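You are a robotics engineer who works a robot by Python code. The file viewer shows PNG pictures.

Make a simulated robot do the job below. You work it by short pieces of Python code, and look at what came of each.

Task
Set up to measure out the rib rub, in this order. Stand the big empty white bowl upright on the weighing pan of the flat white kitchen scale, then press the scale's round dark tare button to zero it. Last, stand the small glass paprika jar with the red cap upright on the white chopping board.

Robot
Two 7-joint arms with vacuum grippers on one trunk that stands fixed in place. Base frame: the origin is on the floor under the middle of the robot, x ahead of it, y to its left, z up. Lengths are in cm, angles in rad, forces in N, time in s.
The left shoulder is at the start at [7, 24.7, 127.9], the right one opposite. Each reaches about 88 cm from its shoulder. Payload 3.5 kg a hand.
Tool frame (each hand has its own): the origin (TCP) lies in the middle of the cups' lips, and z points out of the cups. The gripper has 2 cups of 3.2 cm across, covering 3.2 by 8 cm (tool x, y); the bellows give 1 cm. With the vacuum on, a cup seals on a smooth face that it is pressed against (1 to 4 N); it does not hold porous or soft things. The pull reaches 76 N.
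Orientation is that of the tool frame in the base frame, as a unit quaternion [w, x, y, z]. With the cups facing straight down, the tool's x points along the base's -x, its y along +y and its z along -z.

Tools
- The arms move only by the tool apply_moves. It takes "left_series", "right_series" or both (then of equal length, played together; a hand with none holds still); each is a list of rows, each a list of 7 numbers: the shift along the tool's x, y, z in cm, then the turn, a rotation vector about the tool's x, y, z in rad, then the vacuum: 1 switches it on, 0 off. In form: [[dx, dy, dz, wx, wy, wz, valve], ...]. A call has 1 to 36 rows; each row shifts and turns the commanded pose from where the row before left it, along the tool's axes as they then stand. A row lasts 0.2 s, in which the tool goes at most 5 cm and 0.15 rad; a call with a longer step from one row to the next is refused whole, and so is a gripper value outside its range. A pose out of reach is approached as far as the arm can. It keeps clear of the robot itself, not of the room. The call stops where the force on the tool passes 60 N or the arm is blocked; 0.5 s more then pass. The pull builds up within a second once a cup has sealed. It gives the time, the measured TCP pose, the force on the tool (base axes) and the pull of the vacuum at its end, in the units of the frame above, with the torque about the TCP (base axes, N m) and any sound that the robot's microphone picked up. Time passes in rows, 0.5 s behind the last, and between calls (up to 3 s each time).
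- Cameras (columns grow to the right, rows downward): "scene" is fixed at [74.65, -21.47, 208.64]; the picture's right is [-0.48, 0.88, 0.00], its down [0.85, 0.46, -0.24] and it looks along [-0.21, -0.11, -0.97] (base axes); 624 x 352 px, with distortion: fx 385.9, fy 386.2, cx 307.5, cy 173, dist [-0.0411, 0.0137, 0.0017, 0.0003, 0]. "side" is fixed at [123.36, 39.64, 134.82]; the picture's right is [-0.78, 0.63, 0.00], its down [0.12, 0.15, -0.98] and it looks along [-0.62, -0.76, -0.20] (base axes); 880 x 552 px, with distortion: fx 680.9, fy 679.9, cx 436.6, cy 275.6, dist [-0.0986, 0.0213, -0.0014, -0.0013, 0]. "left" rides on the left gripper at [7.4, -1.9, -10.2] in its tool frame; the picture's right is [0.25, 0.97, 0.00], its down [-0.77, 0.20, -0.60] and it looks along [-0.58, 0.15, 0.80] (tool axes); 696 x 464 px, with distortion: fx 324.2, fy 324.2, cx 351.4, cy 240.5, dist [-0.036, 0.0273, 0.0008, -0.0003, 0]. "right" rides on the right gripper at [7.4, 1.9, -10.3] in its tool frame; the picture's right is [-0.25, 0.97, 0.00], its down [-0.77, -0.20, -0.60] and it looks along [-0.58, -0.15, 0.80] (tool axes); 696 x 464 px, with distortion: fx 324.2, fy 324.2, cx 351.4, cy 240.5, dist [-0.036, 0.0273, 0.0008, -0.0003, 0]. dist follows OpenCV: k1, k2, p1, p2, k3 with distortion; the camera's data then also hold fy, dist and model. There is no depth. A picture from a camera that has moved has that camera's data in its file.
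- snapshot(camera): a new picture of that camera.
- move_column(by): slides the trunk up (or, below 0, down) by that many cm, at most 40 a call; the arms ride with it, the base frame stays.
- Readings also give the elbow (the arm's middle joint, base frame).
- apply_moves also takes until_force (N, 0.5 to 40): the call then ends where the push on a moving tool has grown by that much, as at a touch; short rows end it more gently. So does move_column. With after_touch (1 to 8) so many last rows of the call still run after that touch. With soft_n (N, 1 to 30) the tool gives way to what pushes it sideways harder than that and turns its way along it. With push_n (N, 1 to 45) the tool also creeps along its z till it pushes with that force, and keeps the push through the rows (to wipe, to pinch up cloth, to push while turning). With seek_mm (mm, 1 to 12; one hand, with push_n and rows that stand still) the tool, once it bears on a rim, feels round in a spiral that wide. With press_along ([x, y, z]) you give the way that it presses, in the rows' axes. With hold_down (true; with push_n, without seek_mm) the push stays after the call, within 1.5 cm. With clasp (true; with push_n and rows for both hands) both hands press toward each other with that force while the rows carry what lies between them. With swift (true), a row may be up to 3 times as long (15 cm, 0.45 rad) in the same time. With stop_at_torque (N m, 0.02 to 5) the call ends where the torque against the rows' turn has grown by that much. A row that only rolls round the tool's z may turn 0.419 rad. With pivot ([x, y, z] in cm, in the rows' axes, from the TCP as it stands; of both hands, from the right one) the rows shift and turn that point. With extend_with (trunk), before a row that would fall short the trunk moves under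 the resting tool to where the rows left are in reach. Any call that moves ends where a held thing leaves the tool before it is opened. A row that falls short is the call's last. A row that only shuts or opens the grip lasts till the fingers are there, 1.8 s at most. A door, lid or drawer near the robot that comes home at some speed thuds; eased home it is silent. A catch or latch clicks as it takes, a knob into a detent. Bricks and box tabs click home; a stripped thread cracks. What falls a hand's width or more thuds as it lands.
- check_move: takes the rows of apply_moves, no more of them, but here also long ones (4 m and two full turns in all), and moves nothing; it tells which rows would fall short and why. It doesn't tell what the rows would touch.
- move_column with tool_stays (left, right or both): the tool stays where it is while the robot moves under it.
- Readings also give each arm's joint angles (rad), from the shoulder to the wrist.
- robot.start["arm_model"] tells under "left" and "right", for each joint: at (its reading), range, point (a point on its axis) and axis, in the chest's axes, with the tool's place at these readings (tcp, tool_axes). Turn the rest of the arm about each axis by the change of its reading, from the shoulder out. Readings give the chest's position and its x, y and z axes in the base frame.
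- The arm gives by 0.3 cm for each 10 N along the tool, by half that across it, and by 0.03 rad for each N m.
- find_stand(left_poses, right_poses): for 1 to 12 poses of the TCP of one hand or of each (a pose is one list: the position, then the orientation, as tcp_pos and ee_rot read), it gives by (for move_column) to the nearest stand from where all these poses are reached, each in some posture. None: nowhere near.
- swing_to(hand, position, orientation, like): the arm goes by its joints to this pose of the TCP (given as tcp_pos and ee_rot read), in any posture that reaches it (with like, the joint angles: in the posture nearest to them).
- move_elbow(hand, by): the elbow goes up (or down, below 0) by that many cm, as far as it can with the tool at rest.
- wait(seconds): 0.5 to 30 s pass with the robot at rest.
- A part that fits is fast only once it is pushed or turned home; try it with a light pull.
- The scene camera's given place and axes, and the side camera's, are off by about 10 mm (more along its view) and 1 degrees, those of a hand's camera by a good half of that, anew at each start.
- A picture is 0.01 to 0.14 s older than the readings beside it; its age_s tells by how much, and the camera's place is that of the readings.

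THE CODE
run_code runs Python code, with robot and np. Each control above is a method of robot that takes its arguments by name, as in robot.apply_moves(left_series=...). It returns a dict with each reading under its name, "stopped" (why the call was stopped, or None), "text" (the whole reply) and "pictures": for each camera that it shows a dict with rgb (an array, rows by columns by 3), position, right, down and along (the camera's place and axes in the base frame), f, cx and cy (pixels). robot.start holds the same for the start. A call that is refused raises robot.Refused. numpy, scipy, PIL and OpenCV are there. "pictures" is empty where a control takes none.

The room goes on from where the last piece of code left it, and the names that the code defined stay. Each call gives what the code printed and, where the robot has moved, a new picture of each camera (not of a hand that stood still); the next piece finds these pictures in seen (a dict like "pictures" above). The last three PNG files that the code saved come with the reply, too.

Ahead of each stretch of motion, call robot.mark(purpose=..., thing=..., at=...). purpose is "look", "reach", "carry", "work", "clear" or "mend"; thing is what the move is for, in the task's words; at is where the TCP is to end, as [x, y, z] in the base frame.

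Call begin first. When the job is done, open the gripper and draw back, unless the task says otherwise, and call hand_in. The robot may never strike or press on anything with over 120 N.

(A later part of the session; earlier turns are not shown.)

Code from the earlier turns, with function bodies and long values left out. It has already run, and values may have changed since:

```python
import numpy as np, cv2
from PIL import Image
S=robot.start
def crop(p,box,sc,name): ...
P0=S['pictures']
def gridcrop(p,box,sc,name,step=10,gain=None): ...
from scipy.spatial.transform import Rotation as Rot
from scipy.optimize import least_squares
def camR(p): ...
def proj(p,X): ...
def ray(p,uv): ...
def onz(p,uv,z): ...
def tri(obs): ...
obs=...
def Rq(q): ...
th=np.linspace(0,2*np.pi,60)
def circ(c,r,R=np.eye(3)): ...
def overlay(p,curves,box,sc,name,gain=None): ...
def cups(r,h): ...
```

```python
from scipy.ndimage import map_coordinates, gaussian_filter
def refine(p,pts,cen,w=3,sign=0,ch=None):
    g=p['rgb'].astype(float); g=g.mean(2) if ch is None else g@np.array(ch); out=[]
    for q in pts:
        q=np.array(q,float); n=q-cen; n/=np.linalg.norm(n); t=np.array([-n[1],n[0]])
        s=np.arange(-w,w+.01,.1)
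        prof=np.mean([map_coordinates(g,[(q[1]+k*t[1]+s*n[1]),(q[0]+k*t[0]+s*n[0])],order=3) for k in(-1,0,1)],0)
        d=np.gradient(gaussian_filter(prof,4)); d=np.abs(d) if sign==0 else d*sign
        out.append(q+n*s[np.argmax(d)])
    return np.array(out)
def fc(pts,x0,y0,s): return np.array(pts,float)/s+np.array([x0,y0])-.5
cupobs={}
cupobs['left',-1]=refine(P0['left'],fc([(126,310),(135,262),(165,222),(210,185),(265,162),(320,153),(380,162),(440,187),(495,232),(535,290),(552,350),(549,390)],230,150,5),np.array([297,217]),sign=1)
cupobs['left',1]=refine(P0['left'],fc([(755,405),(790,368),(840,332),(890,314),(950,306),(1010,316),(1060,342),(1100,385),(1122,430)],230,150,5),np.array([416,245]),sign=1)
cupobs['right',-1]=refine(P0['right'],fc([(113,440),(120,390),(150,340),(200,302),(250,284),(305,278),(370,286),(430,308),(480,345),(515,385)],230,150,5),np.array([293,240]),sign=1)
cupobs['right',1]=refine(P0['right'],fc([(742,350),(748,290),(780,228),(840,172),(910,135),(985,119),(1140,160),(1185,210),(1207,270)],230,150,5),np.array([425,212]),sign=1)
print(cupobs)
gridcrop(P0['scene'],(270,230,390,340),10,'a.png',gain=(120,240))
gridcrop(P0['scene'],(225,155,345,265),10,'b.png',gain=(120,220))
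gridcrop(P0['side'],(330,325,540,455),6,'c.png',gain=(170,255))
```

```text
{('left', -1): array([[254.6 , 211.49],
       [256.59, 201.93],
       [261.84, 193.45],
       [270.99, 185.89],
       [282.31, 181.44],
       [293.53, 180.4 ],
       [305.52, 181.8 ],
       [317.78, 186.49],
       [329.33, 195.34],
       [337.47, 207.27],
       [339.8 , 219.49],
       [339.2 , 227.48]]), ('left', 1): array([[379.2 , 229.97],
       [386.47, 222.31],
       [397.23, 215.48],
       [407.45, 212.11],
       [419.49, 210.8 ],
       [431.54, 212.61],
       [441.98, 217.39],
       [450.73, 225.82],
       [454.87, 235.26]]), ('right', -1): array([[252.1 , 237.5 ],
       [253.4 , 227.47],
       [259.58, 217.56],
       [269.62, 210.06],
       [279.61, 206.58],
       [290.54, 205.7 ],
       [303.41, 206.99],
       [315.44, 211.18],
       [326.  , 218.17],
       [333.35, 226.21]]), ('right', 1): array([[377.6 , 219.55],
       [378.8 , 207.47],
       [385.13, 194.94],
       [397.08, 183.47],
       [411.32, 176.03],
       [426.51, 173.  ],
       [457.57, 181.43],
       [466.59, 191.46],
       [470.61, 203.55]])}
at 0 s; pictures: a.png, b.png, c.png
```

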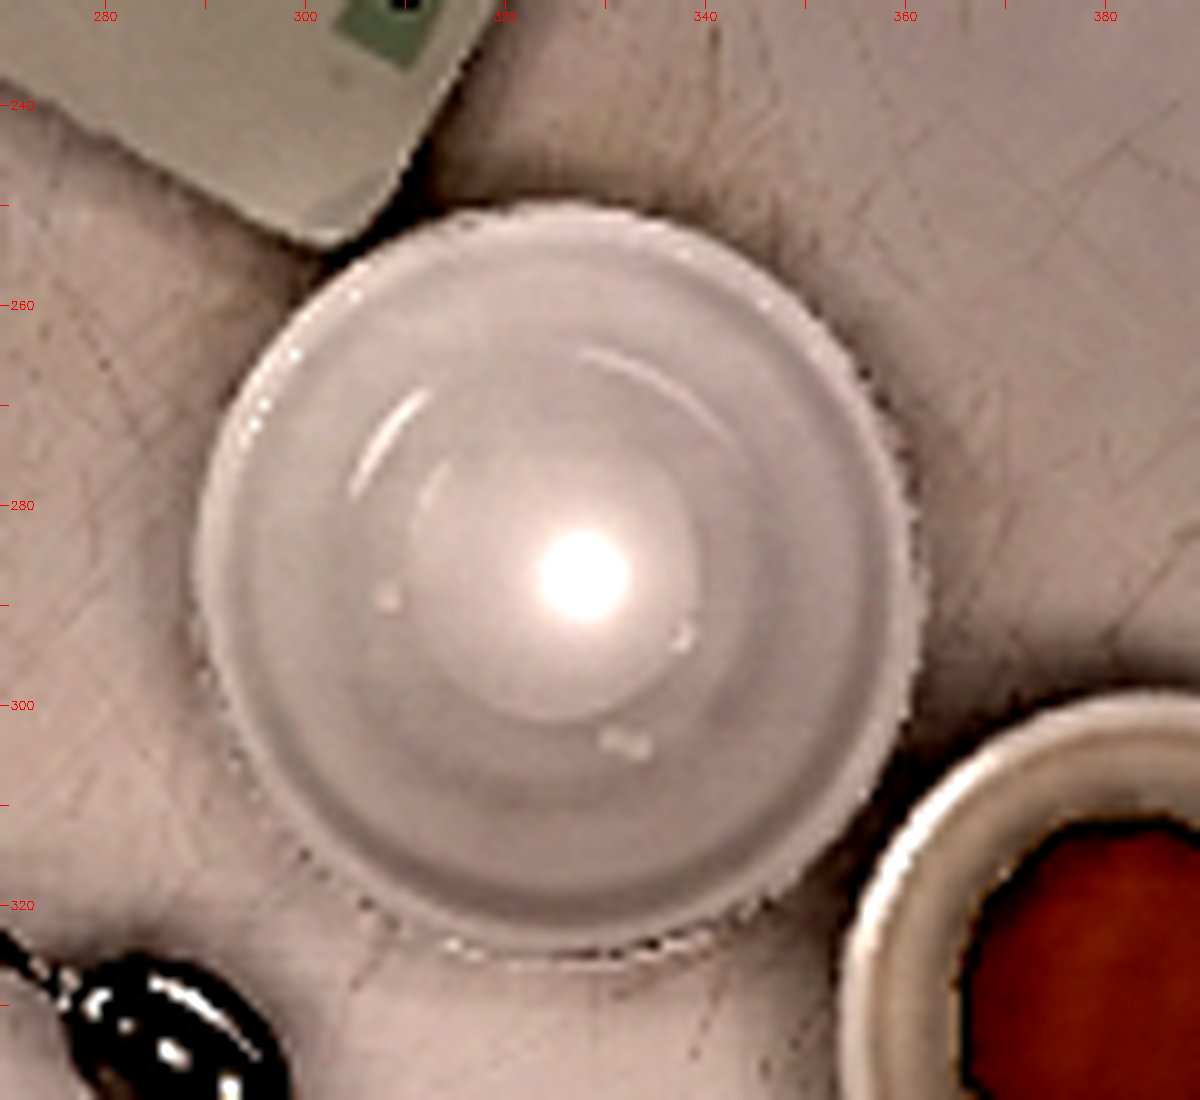

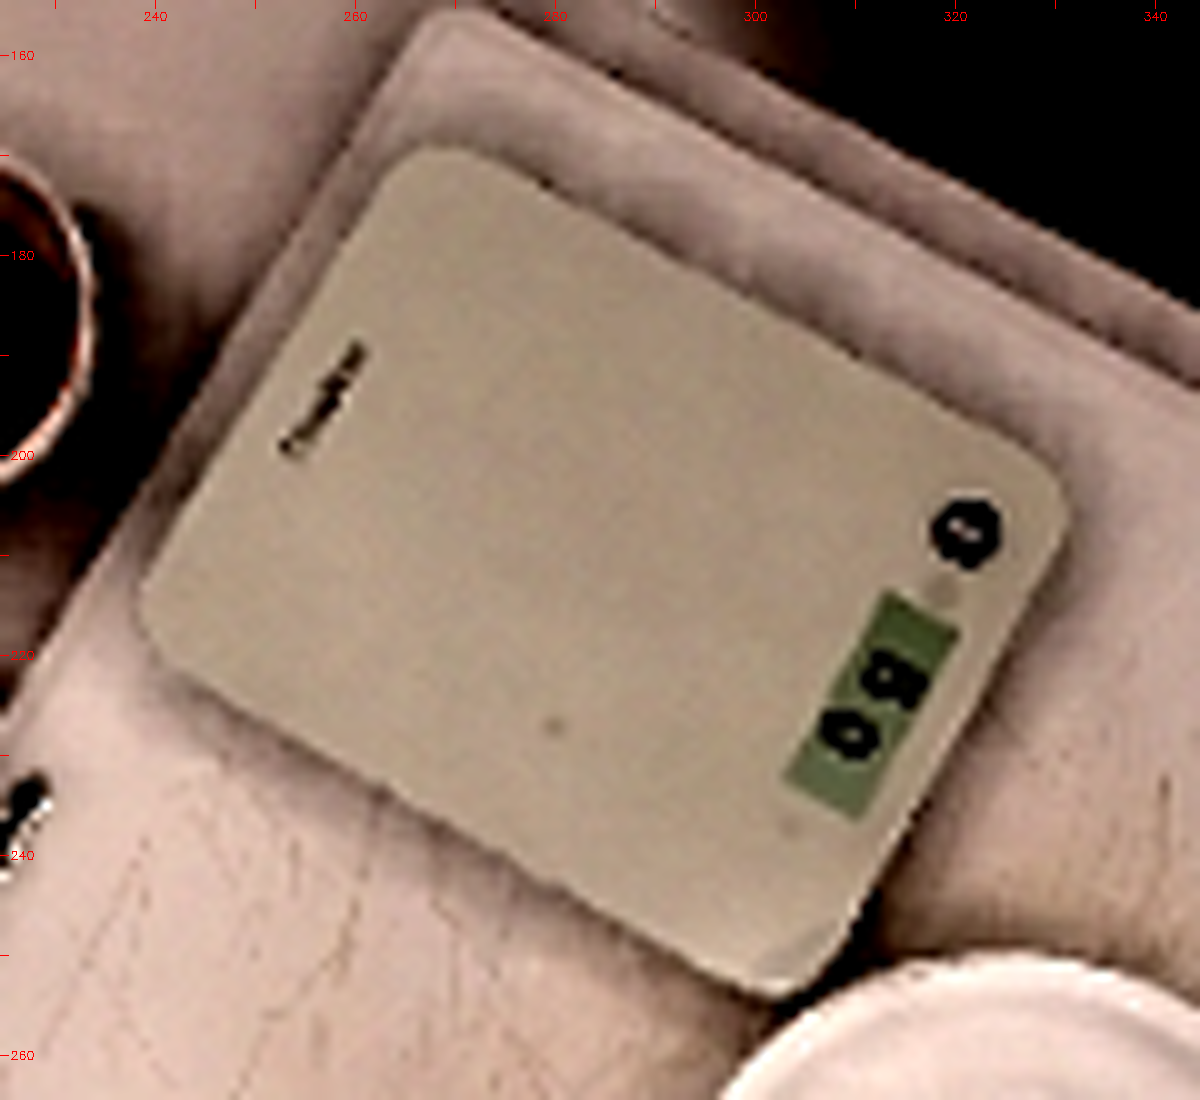

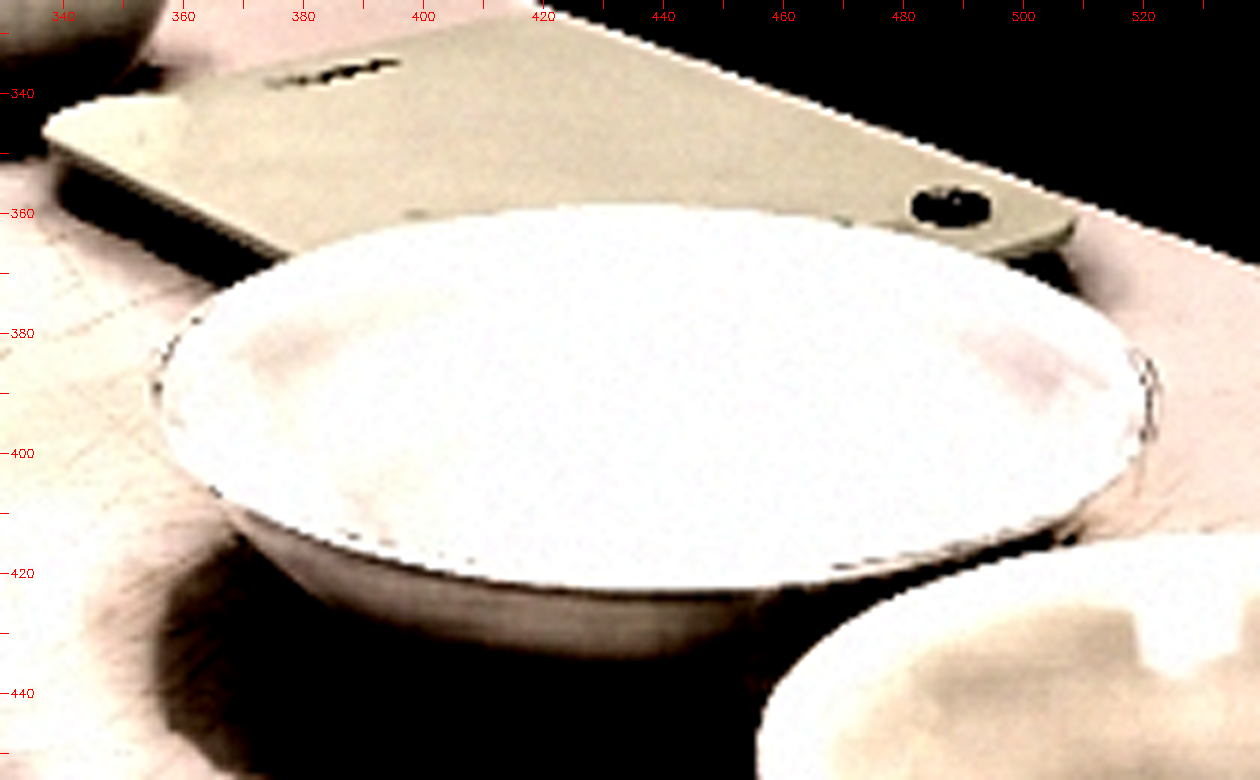

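```python
rimobs={
'scene':fc([(560,201),(680,222),(800,292),(885,420),(925,580),(900,735),(760,905),(580,962),(440,945),(300,858),(215,710),(193,560),(228,415),(320,290),(440,220)],270,230,10),
'side':fc([(153,385),(195,320),(300,256),(450,217),(630,203),(830,220),(1000,261),(1110,315),(1158,390),(1060,515),(850,575),(650,595),(450,578),(300,535),(210,485)],330,325,6),
'left':fc([(513,865),(545,785),(620,732),(730,709),(850,728),(950,772),(1060,862),(1102,965),(1080,1040),(1010,1095),(900,1112),(770,1093),(640,1035),(550,950)],0,60,4),
'right':fc([(567,950),(600,850),(690,760),(820,675),(980,617),(1150,595),(1260,606),(1250,965),(1100,1045),(950,1090),(830,1102),(700,1092),(600,1040)],440,120,5)}
obs['btn']['scene']=(321.1,207.9); obs['dot']['side']=(398.7,360.1); obs['dot']['scene']=(279.9,227.1)
obs['A']['scene']=(313.2,213.3);obs['B']['scene']=(320.6,217.5);obs['C']['scene']=(310.3,236.7);obs['D']['scene']=(302.6,232.4)
known=[] # cam, 3D, uv
def cupc(r,h,s): return np.array(r[h+'_tcp_pos'])+Rq(r[h+'_ee_rot'])@np.array([0,s*2.4,0])
known+=[('side',cupc(S,'right',-1),fc([(143,420)],440,80,4)[0]),('side',cupc(S,'right',1),fc([(218,429)],440,80,4)[0]),
('side',cupc(S,'left',-1),fc([(945,520)],440,80,4)[0]),('side',cupc(S,'left',1),fc([(1090,538)],440,80,4)[0]),
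('scene',cupc(S,'right',1),fc([(549,70)],160,90,4)[0]),('scene',cupc(S,'left',-1),fc([(1087,430)],160,90,4)[0])]
cams=['scene','side','left','right']
def corr(p,d):
    q=dict(p);R=camR(p); q['position']=p['position']+R@d[:3]; R2=R@Rot.from_rotvec(d[3:]).as_matrix()
    q['right'],q['down'],q['along']=R2.T; return q
thd=np.linspace(0,2*np.pi,361)
def cdist(p,c,r,pts,R=np.eye(3)):
    cu=proj(p,np.array(c)+np.c_[r*np.cos(thd),r*np.sin(thd),0*thd]@R.T); out=[]
    for q in pts:
        i=np.argmin(((cu[:-1]-q)**2).sum(1)); t=cu[i+1]-cu[i-1 if i else -2]; t/=np.linalg.norm(t); v=q-cu[i]; out.append(t[0]*v[1]-t[1]*v[0])
    return np.array(out)
names=list(obs)
def res(x,verbose=False):
    C={c:corr(P0[c],x[6*i:6*i+6]) for i,c in enumerate(cams)}; r=[]
    for i,c in enumerate(cams):
        k=1 if i<2 else .55
        r+=list(x[6*i:6*i+3]/(np.array([.6,.6,1.2])*k))+list(x[6*i+3:6*i+6]/(.011*k))
    for j,n in enumerate(names):
        X=x[28+3*j:31+3*j]
        for c,uv in obs[n].items():
            e=proj(C[c],X)[0]-uv; r+=list(e/(1.0 if n=='spoon' else .5))
            if verbose: print(n,c,e)
    for c,pts in rimobs.items():
        e=cdist(C[c],x[24:27],x[27],pts); r+=list(e/.9)
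        if verbose: print('rim',c,e)
    for (h,s),pts in cupobs.items():
        e=cdist(C[h],cupc(S,h,s),1.6,pts,Rq(S[h+'_ee_rot'])); r+=list(e/1.0)
        if verbose: print('cup',h,s,e)
    for c,X,uv in known:
        e=proj(C[c],X)[0]-uv; r+=list(e/.8)
        if verbose: print('known',c,e)
    zs=[x[28+3*names.index(n)+2] for n in('A','B','C','D','dot')]; r+=list((np.array(zs)-np.mean(zs))/.05)
    return np.array(r)
x0=np.r_[np.zeros(24),76.7,-15,107,9.3,np.concatenate([tri([(P0[c],uv) for c,uv in obs[n].items()])[0] for n in names])]
sol=least_squares(res,x0,x_scale='jac'); x=sol.x; res(x,True)
D={c:x[6*i:6*i+6] for i,c in enumerate(cams)}
for c in cams: print(c,D[c][:3],np.degrees(D[c][3:]))
sd=np.sqrt(np.diag(np.linalg.inv(sol.jac.T@sol.jac)))
print('rim',x[24:28],sd[24:28])
for j,n in enumerate(names): print(n,x[28+3*j:31+3*j],sd[28+3*j:31+3*j])
C0={c:corr(P0[c],D[c]) for c in cams}
```

```text
btn scene [-0.04 -0.26]
btn left [-0.    0.14]
btn right [ 0.04 -0.12]
btn side [-0.08  0.04]
A scene [-0.07  0.32]
A left [-0.12 -0.05]
A right [ 0.09 -0.06]
B scene [-0.05  0.2 ]
B left [-0.12  0.11]
B right [ 0.04 -0.2 ]
C scene [-0.12 -0.04]
C left [ 0.14 -0.16]
C right [-0.04  0.14]
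D scene [0.01 0.05]
D left [ 0.15 -0.14]
D right [-0.13  0.09]
spoon scene [-0.48  0.24]
spoon left [ 0.85 -0.08]
spoon right [-0.9   0.66]
spoon side [ 0.51 -0.22]
dot scene [0.04 0.07]
dot left [ 0.06 -0.  ]
dot right [-0.16  0.27]
dot side [ 0.27 -0.14]
cap scene [-0.25 -0.29]
cap right [0.12 0.02]
cap side [0.1  0.05]
rim scene [-0.1   0.01  0.22 -0.6  -0.27  0.18  0.12 -0.04  0.42  0.69  0.03 -0.02 -0.04 -0.   -0.04]
rim side [-0.9  -0.81  0.66  1.21  1.28  0.69  0.56  0.73 -0.48 -0.43 -0.29  0.96  1.18  0.62 -0.08]
rim left [ 0.44 -1.21 -0.76  0.56  0.11 -0.68 -0.68 -0.67 -0.19  0.59 -0.44 -0.9  -0.82 -0.83]
rim right [-0.37  1.58  1.25  1.74  1.09 -0.18 -1.34  1.08  1.61  1.19  0.03 -0.49 -1.09]
cup left -1 [-0.59 -0.42 -0.18 -0.14 -0.18 -0.02 -0.17 -0.27 -0.26 -0.6  -0.6  -1.2 ]
cup left 1 [-0.81 -0.32 -0.11  0.14  0.28  0.52  0.65  0.34 -0.47]
cup right -1 [-0.32 -0.18  0.13  0.09  0.07  0.33  0.06 -0.16 -0.28 -0.54]
cup right 1 [-0.62 -0.39 -0.04  0.26  0.16  0.2   0.04 -0.17 -0.44]
known side [-0.79 -0.38]
known side [ 0.13 -0.59]
known side [ 0.12 -0.02]
known side [-0.06 -0.26]
known scene [0.28 0.85]
known scene [ 0.36 -0.03]
scene [ 0.23  0.29 -1.05] [-0.05 -0.65 -0.12]
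side [ 0.04 -0.19  0.11] [-0.78  0.25 -0.61]
left [-0.38  0.28  0.09] [-0.07  0.06 -0.38]
right [-0.03  0.34  0.99] [-0.52 -0.75  0.08]
rim [ 77.43 -15.66 106.63   9.43] [0.14 0.09 0.11 0.04]
btn [ 59.46 -26.54 103.34] [0.09 0.08 0.1 ]
A [ 61.95 -27.68 103.15] [0.1  0.08 0.11]
B [ 61.96 -25.34 103.15] [0.1  0.08 0.11]
C [ 67.89 -25.37 103.16] [0.12 0.09 0.11]
D [ 67.88 -27.74 103.17] [0.12 0.09 0.11]
spoon [ 93.03 -35.23 101.47] [0.2  0.16 0.18]
dot [ 69.62 -33.9  103.14] [0.12 0.09 0.11]
cap [ 56.09 -68.42 110.44] [0.1  0.16 0.13]
at 0 s; pictures: none, as the robot has not moved
```

```python
sc=C0['scene']
print('scale edges'); 
for uv in fc([(545,183),(980,425),(1040,570),(860,905),(700,965),(210,690),(170,545),(360,222)],225,155,10): print(onz(sc,uv,103.15))
print('board corners')
for uv in fc([(440,260),(1190,670),(108,815),(1050,985)],160,90,4): print(onz(sc,uv,101.2))
print('stain',tri([(C0['scene'],fc([(1068,640)],160,90,4)[0]),(C0['left'],(401,162))]))
print('board corner',tri([(C0['scene'],fc([(1188,668)],160,90,4)[0]),(C0['left'],(470,161))]), tri([(C0['scene'],fc([(438,262)],160,90,4)[0]),(C0['right'],(345,162))]))
print('scratch',tri([(C0['left'],fc([(779,447)],0,60,4)[0]),(C0['right'],fc([(818,312)],440,120,5)[0]),(C0['scene'],fc([(716,25)],270,230,10)[0])]))
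print('scratch2',tri([(C0['left'],fc([(672,471)],0,60,4)[0]),(C0['right'],fc([(676,401)],440,120,5)[0])]))
# bowl floor
fl={'scene':fc([(697,570),(670,660),(600,713),(540,720),(460,680),(412,580),(425,490),(670,480)],270,230,10),'left':fc([(755,810),(775,775),(830,763),(960,850),(970,890),(940,925),(780,870)],0,60,4)}
s=least_squares(lambda y:np.concatenate([cdist(C0[c],y[:3],y[3],p) for c,p in fl.items()]),[77.4,-15.6,102,3.7]); print('floor',s.x,s.fun)
for n,uv in dict(sugar=(386.5,330),red=(215.7,186.5),olive=(196.5,227.5)).items(): print(n,onz(sc,uv,106))
for uv in [(228,233),(200,278),(233.5,302),(297,342)]: print('spoon',onz(sc,uv,101.7))
def quat(R):
    q=Rot.from_matrix(R).as_quat(); return [float(q[3]),float(q[0]),float(q[1]),float(q[2])]
R0=np.diag([-1.,1,-1])
def ori(yaw=0,tilt=0,az=None):
    # yaw about base z, then lean so that the cups point outward along azimuth az
    az=yaw if az is None else az
    ax=np.array([np.sin(az),-np.cos(az),0])
    return Rot.from_rotvec(ax*tilt).as_matrix()@Rot.from_rotvec([0,0,yaw]).as_matrix()@R0
print(ori(0,.2)[:,2])
for t in (0,.05,.1,.15,.2,.25,.3):
    print(t,robot.find_stand(right_poses=[[77.4,-15.65,101.8]+quat(ori(.13,t))]))
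```

```text
scale edges
[ 56.39 -41.77 103.15]
[ 56.6  -27.61 103.15]
[ 59.4  -24.23 103.15]
[ 69.82 -24.22 103.15]
[ 73.31 -27.25 103.15]
[ 73.32 -42.75 103.15]
[ 70.4  -45.8  103.15]
[ 59.89 -45.82 103.15]
board corners
[ 52.59 -47.34 101.2 ]
[ 53.27  12.69 101.2 ]
[ 97.26 -47.56 101.2 ]
[ 76.34  12.8  101.2 ]
stain (array([ 55.37,   4.57, 100.75]), [array([0.1, 0.1]), array([-0.3, -0.1])])
board corner (array([ 53.14,  12.56, 100.58]), [array([-0.5, -0.1]), array([1.3, 0.1])]) (array([ 52.72, -47.32, 100.95]), [array([0.4, 0.2]), array([-1. ,  0.5])])
scratch (array([ 62.53, -18.57, 101.3 ]), [array([0.2, 0.1]), array([ 0.5, -0.3]), array([-0.2, -0. ])])
scratch2 (array([ 64.05, -21.63, 101.54]), [array([-0.1,  0.3]), array([-0.1, -0.4])])
floor [ 77.47 -15.66 102.21   3.89] [-0.16  0.05  0.16  0.2  -0.19 -0.32  0.32 -0.01 -0.29  1.39  0.58 -2.63  0.66  2.28 -2.11]
sugar [ 79.32   2.84 106.  ]
red [ 68.61 -54.63 106.  ]
olive [ 80.67 -53.23 106.  ]
spoon [ 77.92 -45.98 101.7 ]
spoon [ 92.   -46.35 101.7 ]
spoon [ 92.88 -35.12 101.7 ]
spoon [ 93.4  -15.36 101.7 ]
[ 0.2   0.   -0.98]
0 {'stopped': None, 'text': 'by: None', 'by': None, 'pictures': {}}
0.05 {'stopped': None, 'text': 'by: None', 'by': None, 'pictures': {}}
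0.1 {'stopped': None, 'text': 'by: None', 'by': None, 'pictures': {}}
0.15 {'stopped': None, 'text': 'by: None', 'by': None, 'pictures': {}}
0.2 {'stopped': None, 'text': 'by: None', 'by': None, 'pictures': {}}
0.25 {'stopped': None, 'text': 'by: None', 'by': None, 'pictures': {}}
0.3 {'stopped': None, 'text': 'by: 0.0', 'by': 0.0, 'pictures': {}}
at 0 s; pictures: scene, side
```

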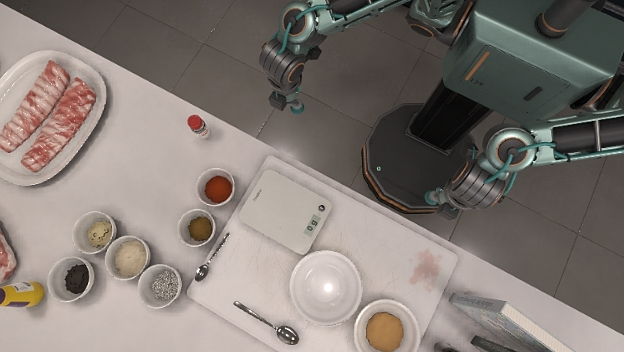

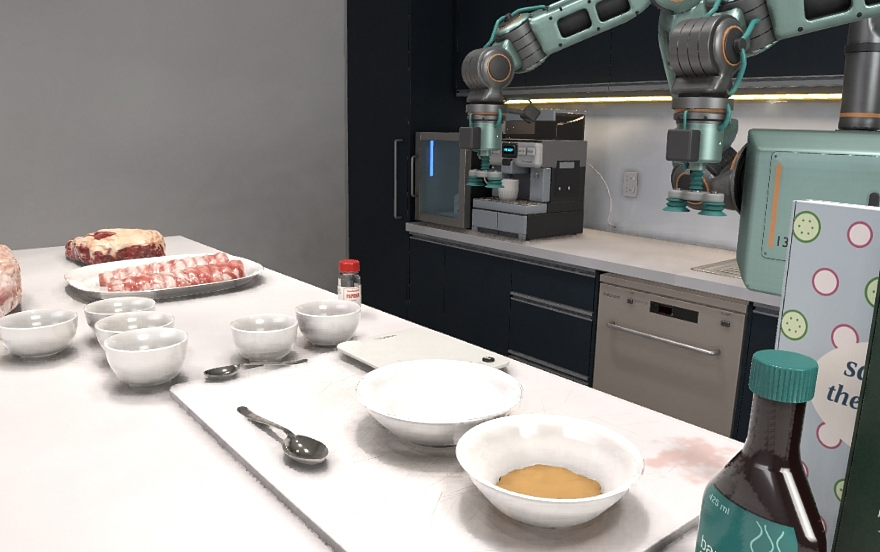

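```python
AM=S['arm_model']
def fk(h,q,full=False):
    m=AM[h]; R=np.eye(3); t=np.zeros(3); pts=[]
    for i in range(7):
        a=np.array(m['axis'][i]);a=a/np.linalg.norm(a);p=np.array(m['point'][i]); pts.append(R@p+t)
        Ri=Rot.from_rotvec(a*(q[i]-m['at'][i])).as_matrix(); ti=p-Ri@p
        t=R@ti+t; R=R@Ri
    out=(R@np.array(m['tcp'])+t, R@np.array(m['tool_axes']).T)
    return out+(np.array(pts),) if full else out
from scipy.optimize import minimize
def mintilt(h,P,mar=0.0,free_z=True):
    rg=np.array(AM[h]['range']); best=None
    for k in range(6):
        q0=np.r_[np.array([1.6,0,-.5 if h=='right' else .5,.4,0,-1.2,0])+np.random.randn(7)*.3,123 if free_z else 127.98]
        s=minimize(lambda q:1+fk(h,q)[1][2,2],q0,method='SLSQP',bounds=[(a+mar,b-mar) for a,b in rg]+[(100,134) if free_z else (127.98,127.98)],constraints={'type':'eq','fun':lambda q:(fk(h,q)[0]+[0,0,q[7]]-P)/30})
        if s.success and(best is None or s.fun<best.fun): best=s
    return np.arccos(1-best.fun),best.x,fk(h,best.x)[1][:,2]
for P in([77.45,-15.65,102.1],[76.45,-15.8,102.1],[75.45,-15.9,102.1]):
    print(P,mintilt('right',np.array(P)),mintilt('right',np.array(P),free_z=False))
def rowto(p0,R0_,p1,R1,v=0):
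    return list(R0_.T@(np.array(p1)-p0))+list(Rot.from_matrix(R0_.T@R1).as_rotvec())+[v]
p0=np.array(S['right_tcp_pos']);Rr=Rq(S['right_ee_rot'])
for t in(0,.2,.25,.3,.35):
    r=robot.check_move(right_series=[rowto(p0,Rr,[77.45,-15.65,102.1],ori(.13,t))]); print(t,r['text'])
```

```text
[77.45, -15.65, 102.1] (np.float64(0.08897907069044927), array([  1.63,  -0.13,   0.01,   0.18,  -0.  ,  -1.36,   0.36, 122.98]), array([ 0.09,  0.01, -1.  ])) (np.float64(0.10621926133295526), array([  1.56,  -0.13,  -0.  ,   0.18,  -0.  ,  -1.27,   0.26, 127.98]), array([ 0.11,  0.01, -0.99]))
[76.45, -15.8, 102.1] (np.float64(0.035577563295174336), array([  1.63,  -0.13,   0.01,   0.18,  -0.  ,  -1.41,   0.39, 122.99]), array([ 0.04,  0.  , -1.  ])) (np.float64(0.052404954340125244), array([  1.56,  -0.13,  -0.  ,   0.18,  -0.  ,  -1.33,   0.54, 127.98]), array([ 0.05,  0.01, -1.  ]))
code7:18: RuntimeWarning: invalid value encountered in arccos
  return np.arccos(1-best.fun),best.x,fk(h,best.x)[1][:,2]
[75.45, -15.9, 102.1] (np.float64(nan), array([  1.66,  -0.1 ,  -0.04,   0.24,  -0.3 ,  -1.41,   0.33, 123.01]), array([-0., -0., -1.])) (np.float64(nan), array([  1.58,  -0.13,   0.  ,   0.22,   0.01,  -1.36,  -0.15, 127.98]), array([-0., -0., -1.]))
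0 right hand would fall short: row 1 (row 1: the arm is stretched; short by 2.5 cm and 0.0 rad; no clear posture reaches the last pose from here; it does with the tool turned by [0.07, -0.524, 0.0] rad about the base axes; with extend_with the robot looks for a place from which the rows are in reach)
0.2 every row is in reach
0.25 every row is in reach
0.3 every row is in reach
0.35 every row is in reach
at 0 s; pictures: scene, side
```

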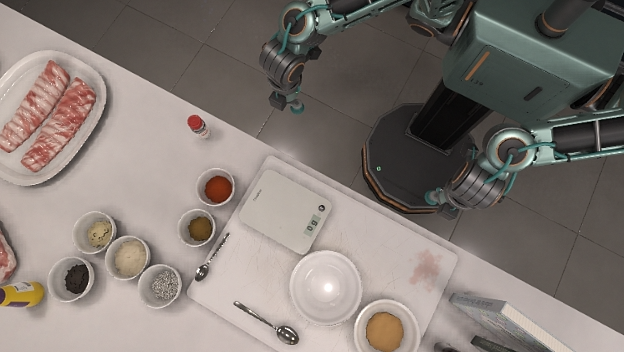

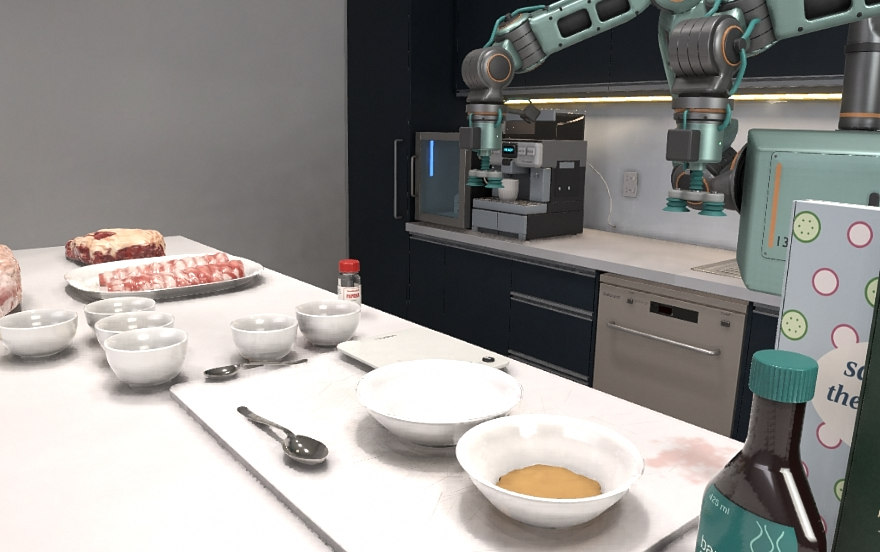

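```python
from scipy.spatial.transform import Slerp
def pose(r,h='right'): return np.array(r[h+'_tcp_pos'],float),Rq(r[h+'_ee_rot'])
def bez(ctrl,s):
    P=[np.array(c,float) for c in ctrl]
    while len(P)>1: P=[a*(1-s)+b*s for a,b in zip(P,P[1:])]
    return P[0]
def rows_from(p0,Ra,poses,v):
    rows=[];p,R=p0,Ra
    for i,(p1,R1) in enumerate(poses):
        rows.append([float(a) for a in rowto(p,R,p1,R1,v if np.isscalar(v) else v[i])]);p,R=np.array(p1),R1
    return rows
def curve(ctrl,Ra,Rb,n,r0=0,r1=1):
    ss=np.linspace(0,1,400);pts=np.array([bez(ctrl,s) for s in ss]);L=np.r_[0,np.cumsum(np.linalg.norm(np.diff(pts,axis=0),axis=1))];L/=L[-1]
    sl=Slerp([0,1],Rot.from_matrix([Ra,Rb]));out=[]
    for i in range(1,n+1):
        t=i/n;u=.25*t+.75*(.5-.5*np.cos(np.pi*t)); w=np.clip((u-r0)/(r1-r0),0,1)
        out.append((bez(ctrl,np.interp(u,L,ss)),sl(w).as_matrix()))
    return out
def maxstep(rows):
    a=np.array(rows);return np.linalg.norm(a[:,:3],axis=1).max(),np.linalg.norm(a[:,3:6],axis=1).max()
B=np.array([77.45,-15.65,102.1])
for t in(.12,.14,.15,.16,.18):
    Rg=ori(.13,t)
    ps=curve([p0,[62,-30,124],[76,-16,118],B+[-.1,0,3]],Rr,Rg,16,0,.8)+[(B+[0,0,z],Rg) for z in(2,1,0,-.7)]
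    rows=rows_from(p0,Rr,ps,0); print(t,maxstep(rows),robot.check_move(right_series=rows)['text'])
```

```text
0.12 (np.float64(4.537324633101417), np.float64(0.01962797260856948)) every row is in reach
0.14 (np.float64(4.537324633101417), np.float64(0.021194644649167767)) every row is in reach
0.15 (np.float64(4.537324633101417), np.float64(0.022020002969279924)) every row is in reach
0.16 (np.float64(4.537324633101417), np.float64(0.02286936655638791)) every row is in reach
0.18 (np.float64(4.537324633101417), np.float64(0.024630107491416323)) every row is in reach
at 0 s; pictures: scene, side
```

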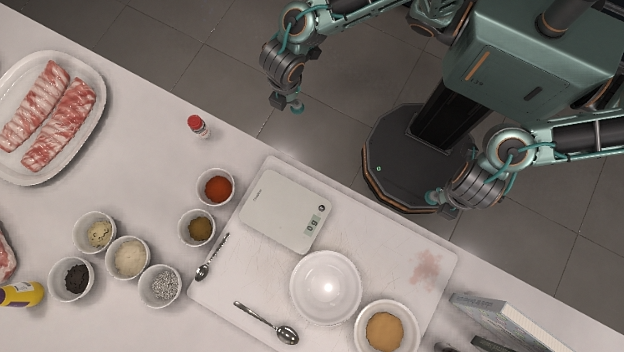

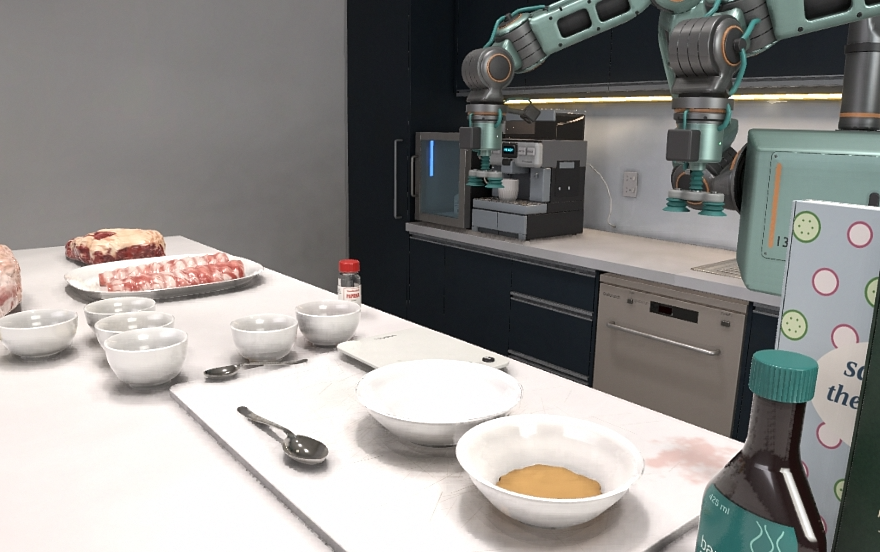

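```python
Rg=ori(.13,.15)
ps=curve([p0,[62,-30,124],[77,-15.7,119],B+[0,0,2.5]],Rr,Rg,16,0,.8)
rows=rows_from(p0,Rr,ps,0);print(maxstep(rows))
robot.mark(purpose='reach',thing='big empty white bowl',at=[float(a) for a in B])
r=robot.apply_moves(right_series=rows);print(r['text'])
r1=r
```

```text
(np.float64(4.621649512845569), np.float64(0.022020002969279924))
time_s: 3.7
left_tcp_pos: [49.05, -2.74, 125.88]
left_ee_rot: [0.0, 0.0, 1.0, -0.001]
left_force: [0.4, 0.8, -0.6]
left_ft_torque: [0.0, 0.0, -0.01]
left_pull: 0.0
left_joint angles: [2.541, -0.101, 0.918, 1.522, 0.826, -0.997, 0.113]
left_elbow: [28.69, 18.57, 156.05]
right_tcp_pos: [77.68, -15.64, 104.6]
right_ee_rot: [0.075, -0.066, 0.995, 0.005]
right_force: [0.2, -0.6, 0.2]
right_ft_torque: [0.01, 0.01, -0.02]
right_pull: 0.0
right_joint angles: [1.737, -0.12, -0.094, 0.473, -0.262, -1.098, 0.223]
right_elbow: [42.68, -20.75, 130.52]
right joints allow a turn about the tool's z of: [3.491, -3.491]
trunk travel left (down, up): [-77.5, 6.5]
chest position: [-0.05, 0.05, 127.98]
chest axes: [[1.0, 0.0, -0.0002], [0.0, 1.0, 0.0001], [0.0002, -0.0001, 1.0]]
at 4 s; pictures: scene, right, side
```

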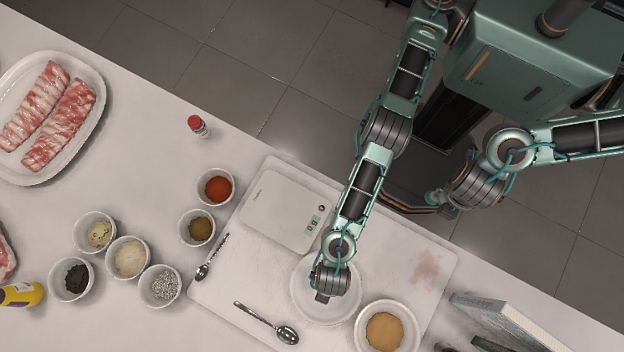

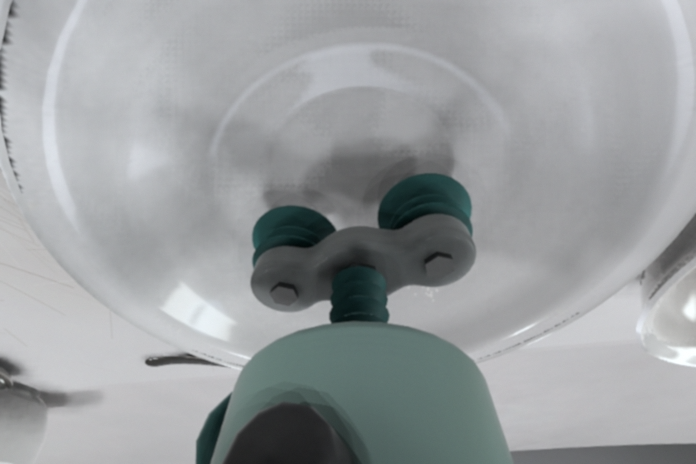

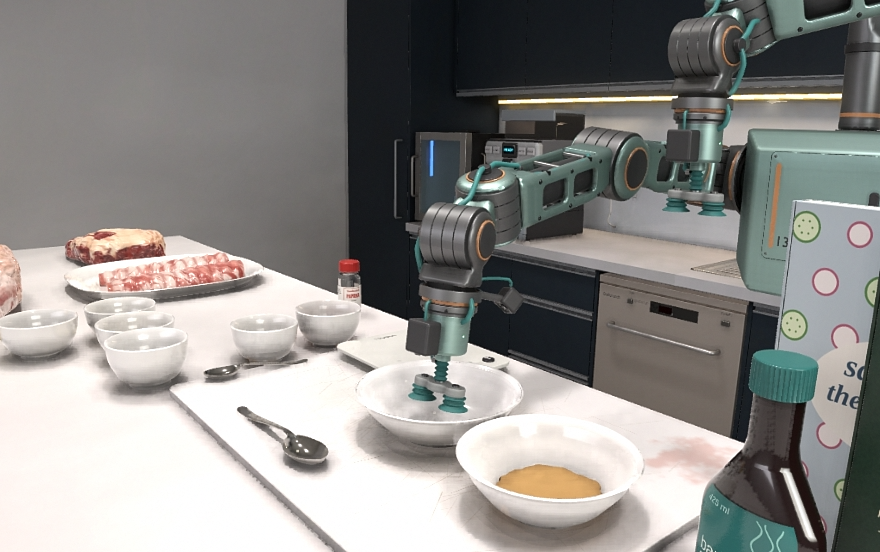

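```python
def CC(pics,c): return corr(pics[c],D[c])
pr=CC(seen,'right'); pr1=pr
overlay(pr,[circ([77.43,-15.66,106.63],9.43),circ([77.47,-15.66,102.2],3.89)]+cups(r,'right'),(0,0,696,464),2,'a.png')
overlay(CC(seen,'side'),[circ([77.43,-15.66,106.63],9.43)]+cups(r,'right'),(340,320,540,450),6,'b.png')
```

```text
at 4 s; pictures: a.png, b.png
```

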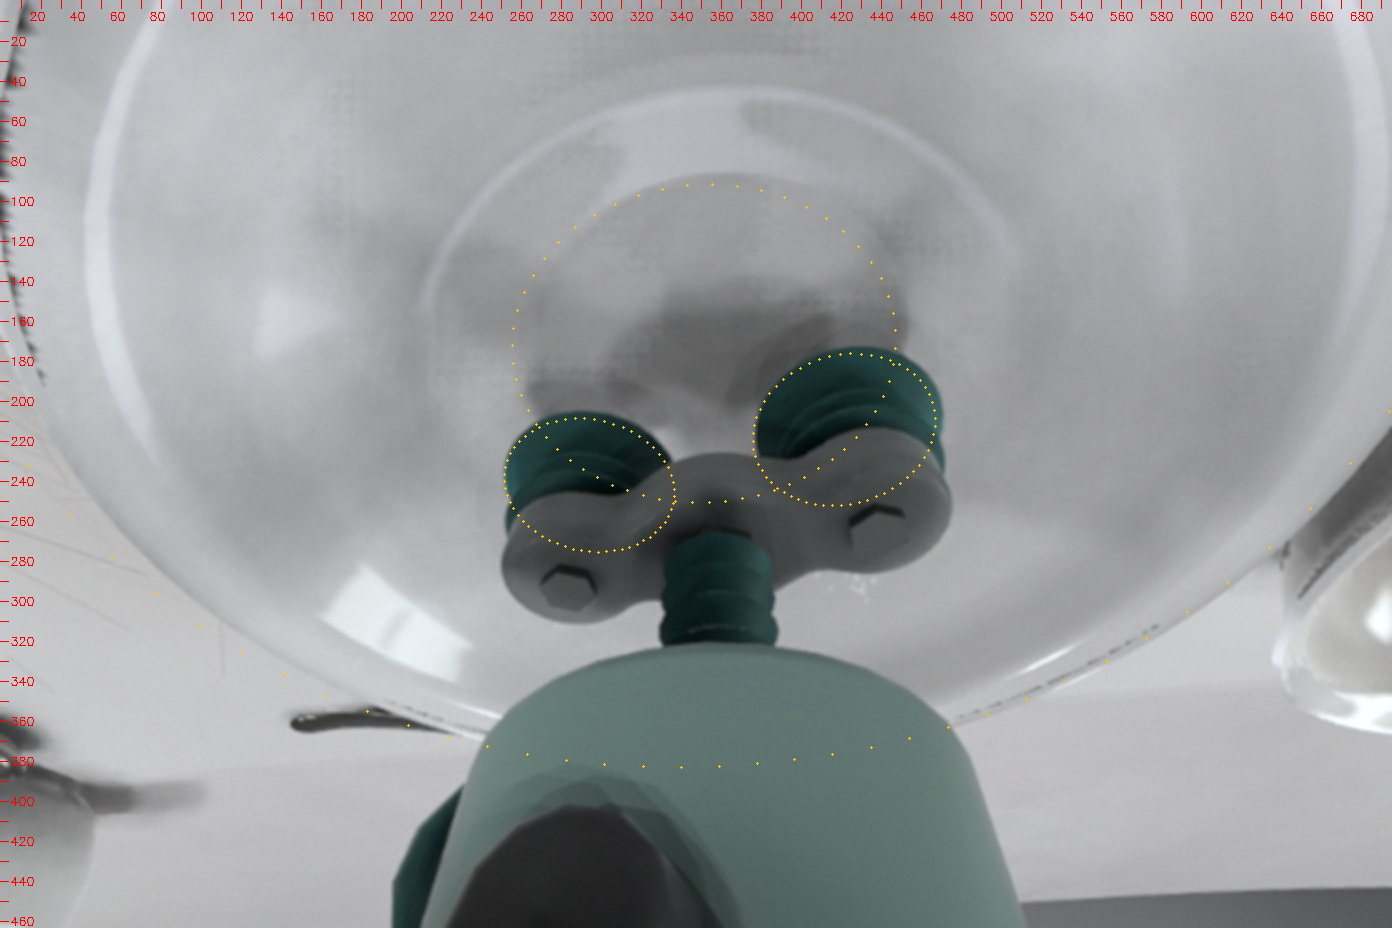

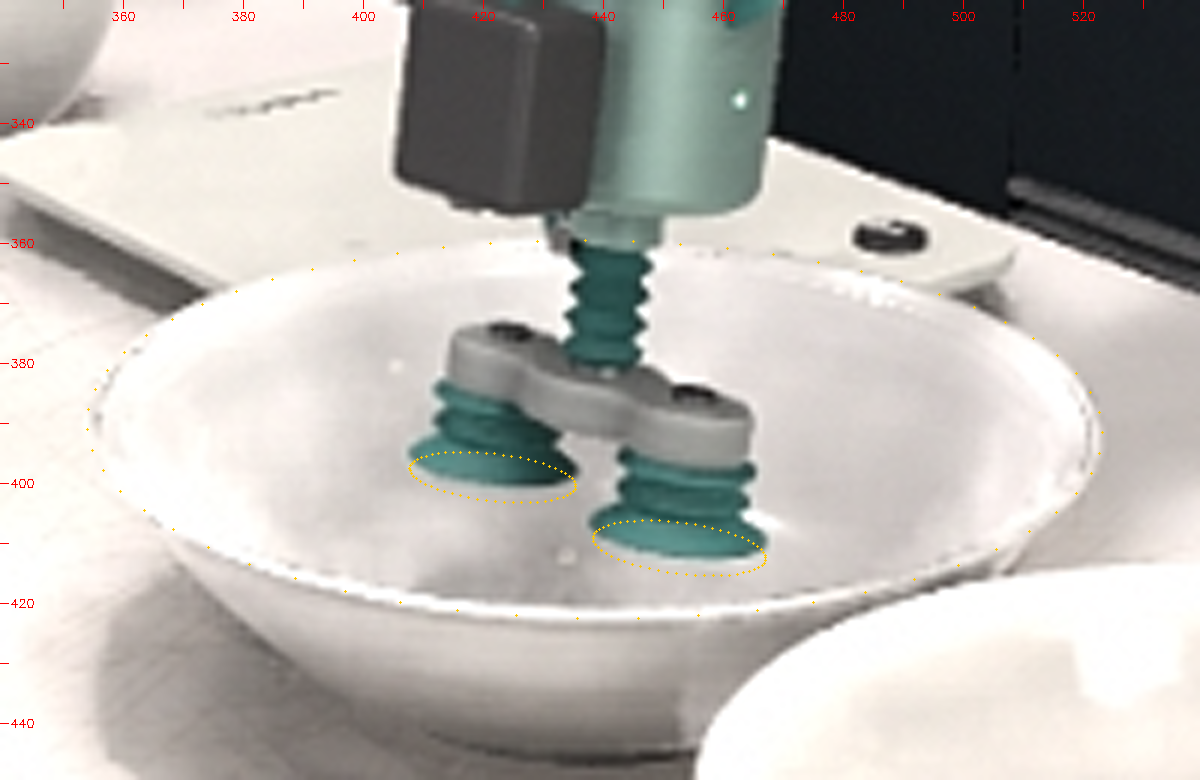

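```python
def brief(r,h='right'):
    print('t',r['time_s'],'stopped',r['stopped'],'pos',r[h+'_tcp_pos'],'rot',r[h+'_ee_rot'],'F',r[h+'_force'],'T',r[h+'_ft_torque'],'pull',r[h+'_pull'])
cmd=B+[0,0,2.5]
ps=[(cmd+[-.1*min(1,i/3),.1*min(1,i/3),-dz],Rg) for i,dz in enumerate([.5,1,1.5,1.9,2.2,2.45,2.7,2.9,3.1,3.3,3.5,3.7],1)]
r=robot.apply_moves(right_series=rows_from(cmd,Rg,ps,1),until_force=6);print(r['text'])
r=robot.wait(seconds=0.6);brief(r)
```

```text
time_s: 6.1
left_tcp_pos: [49.04, -2.72, 125.88]
left_ee_rot: [0.0, 0.0, 1.0, -0.001]
left_force: [-0.2, -0.5, 0.1]
left_ft_torque: [-0.02, 0.0, -0.05]
left_pull: 0.0
left_joint angles: [2.541, -0.101, 0.918, 1.522, 0.826, -0.997, 0.113]
left_elbow: [28.69, 18.57, 156.05]
right_tcp_pos: [77.31, -15.66, 101.72]
right_ee_rot: [0.072, -0.065, 0.995, 0.007]
right_force: [0.5, -0.1, -2.4]
right_ft_torque: [0.0, 0.14, -0.03]
right_pull: 75.7
right_joint angles: [1.682, -0.122, -0.098, 0.447, -0.244, -1.079, 0.213]
right_elbow: [42.59, -20.56, 128.98]
right joints allow a turn about the tool's z of: [3.491, -3.491]
trunk travel left (down, up): [-77.5, 6.5]
chest position: [-0.06, 0.07, 127.97]
chest axes: [[1.0, 0.0, -0.0002], [0.0, 1.0, 0.0], [0.0002, 0.0, 1.0]]
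stopped in row 9 (right hand): the force on the tool changed by as much as was asked; the commanded pose now lies on the row's line, as far along as the tool got
t 6.7 stopped None pos [77.26, -15.67, 101.74] rot [0.072, -0.065, 0.995, 0.006] F [0.2, 0.3, -2.1] T [-0.03, 0.19, -0.01] pull 75.3
at 7 s; pictures: scene, right, side
```

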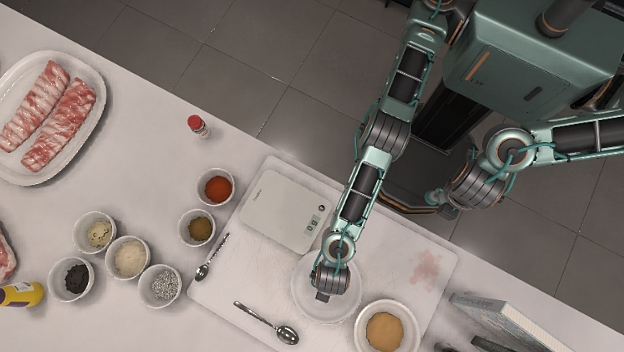

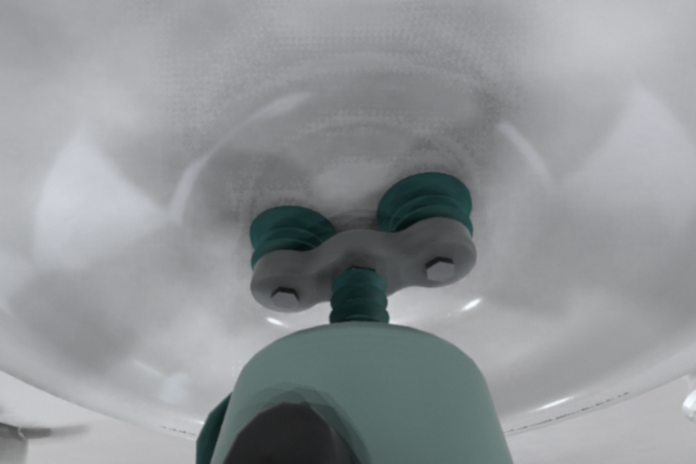

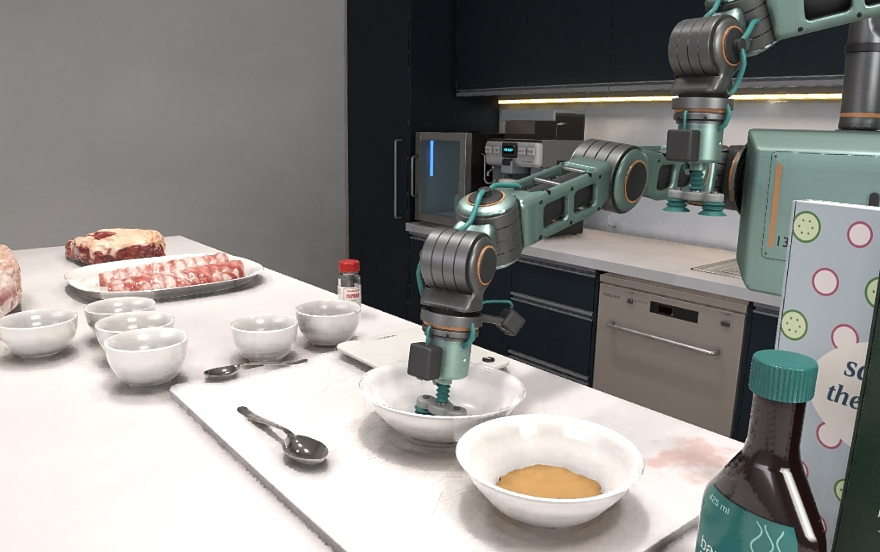

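```python
cmd=np.array([77.35,-15.55,101.7]); Rv=ori(0,0)
H=np.array([65.0,-37.1,106.0])
ps=curve([cmd,[77.0,-16,110.5],[74,-20,110],[65,-37.1,111],H],Rg,Rv,16,.2,.8)
rows=rows_from(cmd,Rg,ps,1);print(maxstep(rows),np.array([p for p,_ in ps]))
ck=robot.check_move(right_series=rows);print(ck['text'])
if 'every row' in ck['text']:
    robot.mark(purpose='carry',thing='big empty white bowl',at=[65.0,-37.1,103.8])
    r=robot.apply_moves(right_series=rows);brief(r);cmd=H.copy()
```

```text
(np.float64(2.715817659181265), np.float64(0.029360003959039906)) [[ 77.31 -15.6  102.4 ]
 [ 77.22 -15.73 103.52]
 [ 76.98 -16.06 104.99]
 [ 76.45 -16.86 106.63]
 [ 75.53 -18.31 108.01]
 [ 74.35 -20.27 108.91]
 [ 73.05 -22.49 109.42]
 [ 71.71 -24.84 109.66]
 [ 70.37 -27.21 109.7 ]
 [ 69.1  -29.51 109.57]
 [ 67.93 -31.65 109.29]
 [ 66.89 -33.56 108.87]
 [ 66.03 -35.16 108.29]
 [ 65.4  -36.34 107.54]
 [ 65.07 -36.97 106.68]
 [ 65.   -37.1  106.  ]]
every row is in reach
t 10.3 stopped None pos [65.05, -37.27, 106.21] rot [-0.001, -0.001, 1.0, 0.001] F [0.3, 0.3, -3.3] T [0.01, 0.13, -0.04] pull 75.6
at 10 s; pictures: scene, right, side
```

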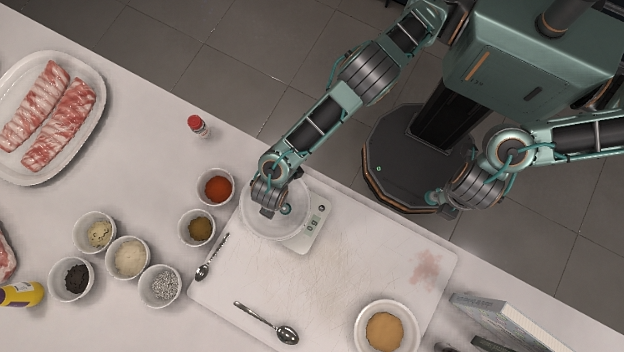

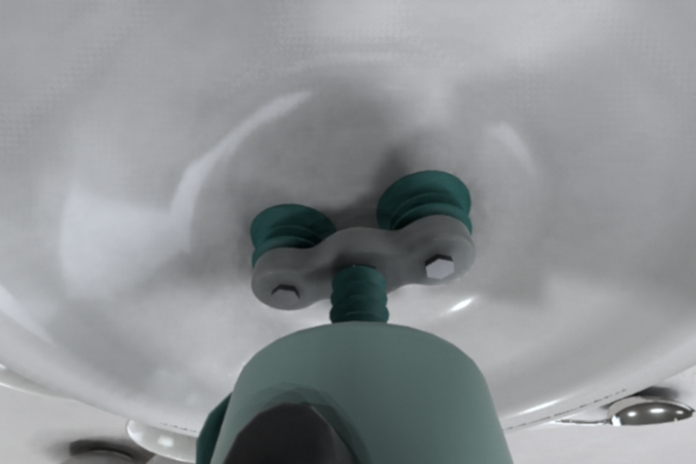

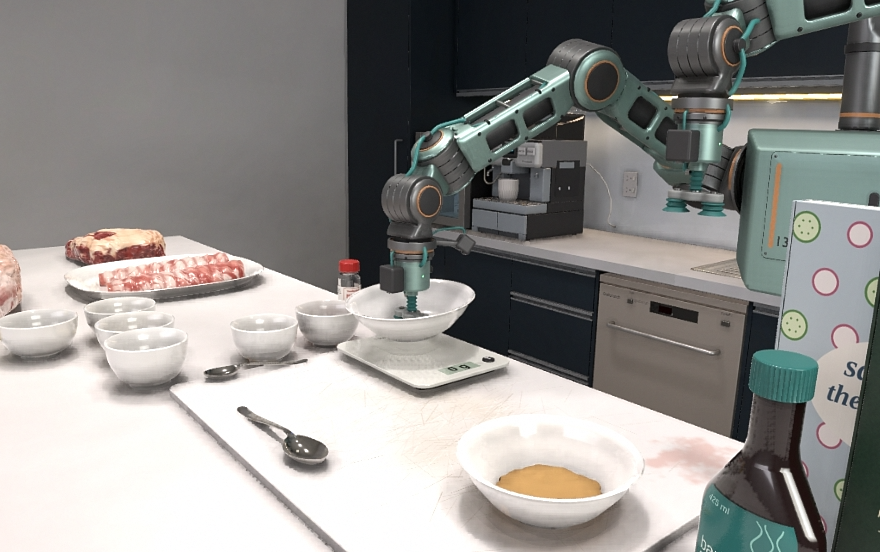

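```python
P2=dict(seen)
gridcrop(P2['side'],(330,265,520,395),7,'a.png',gain=(100,255))
gridcrop(P2['scene'],(225,155,345,265),10,'b.png',gain=(100,230))
```

```text
at 10 s; pictures: a.png, b.png
```

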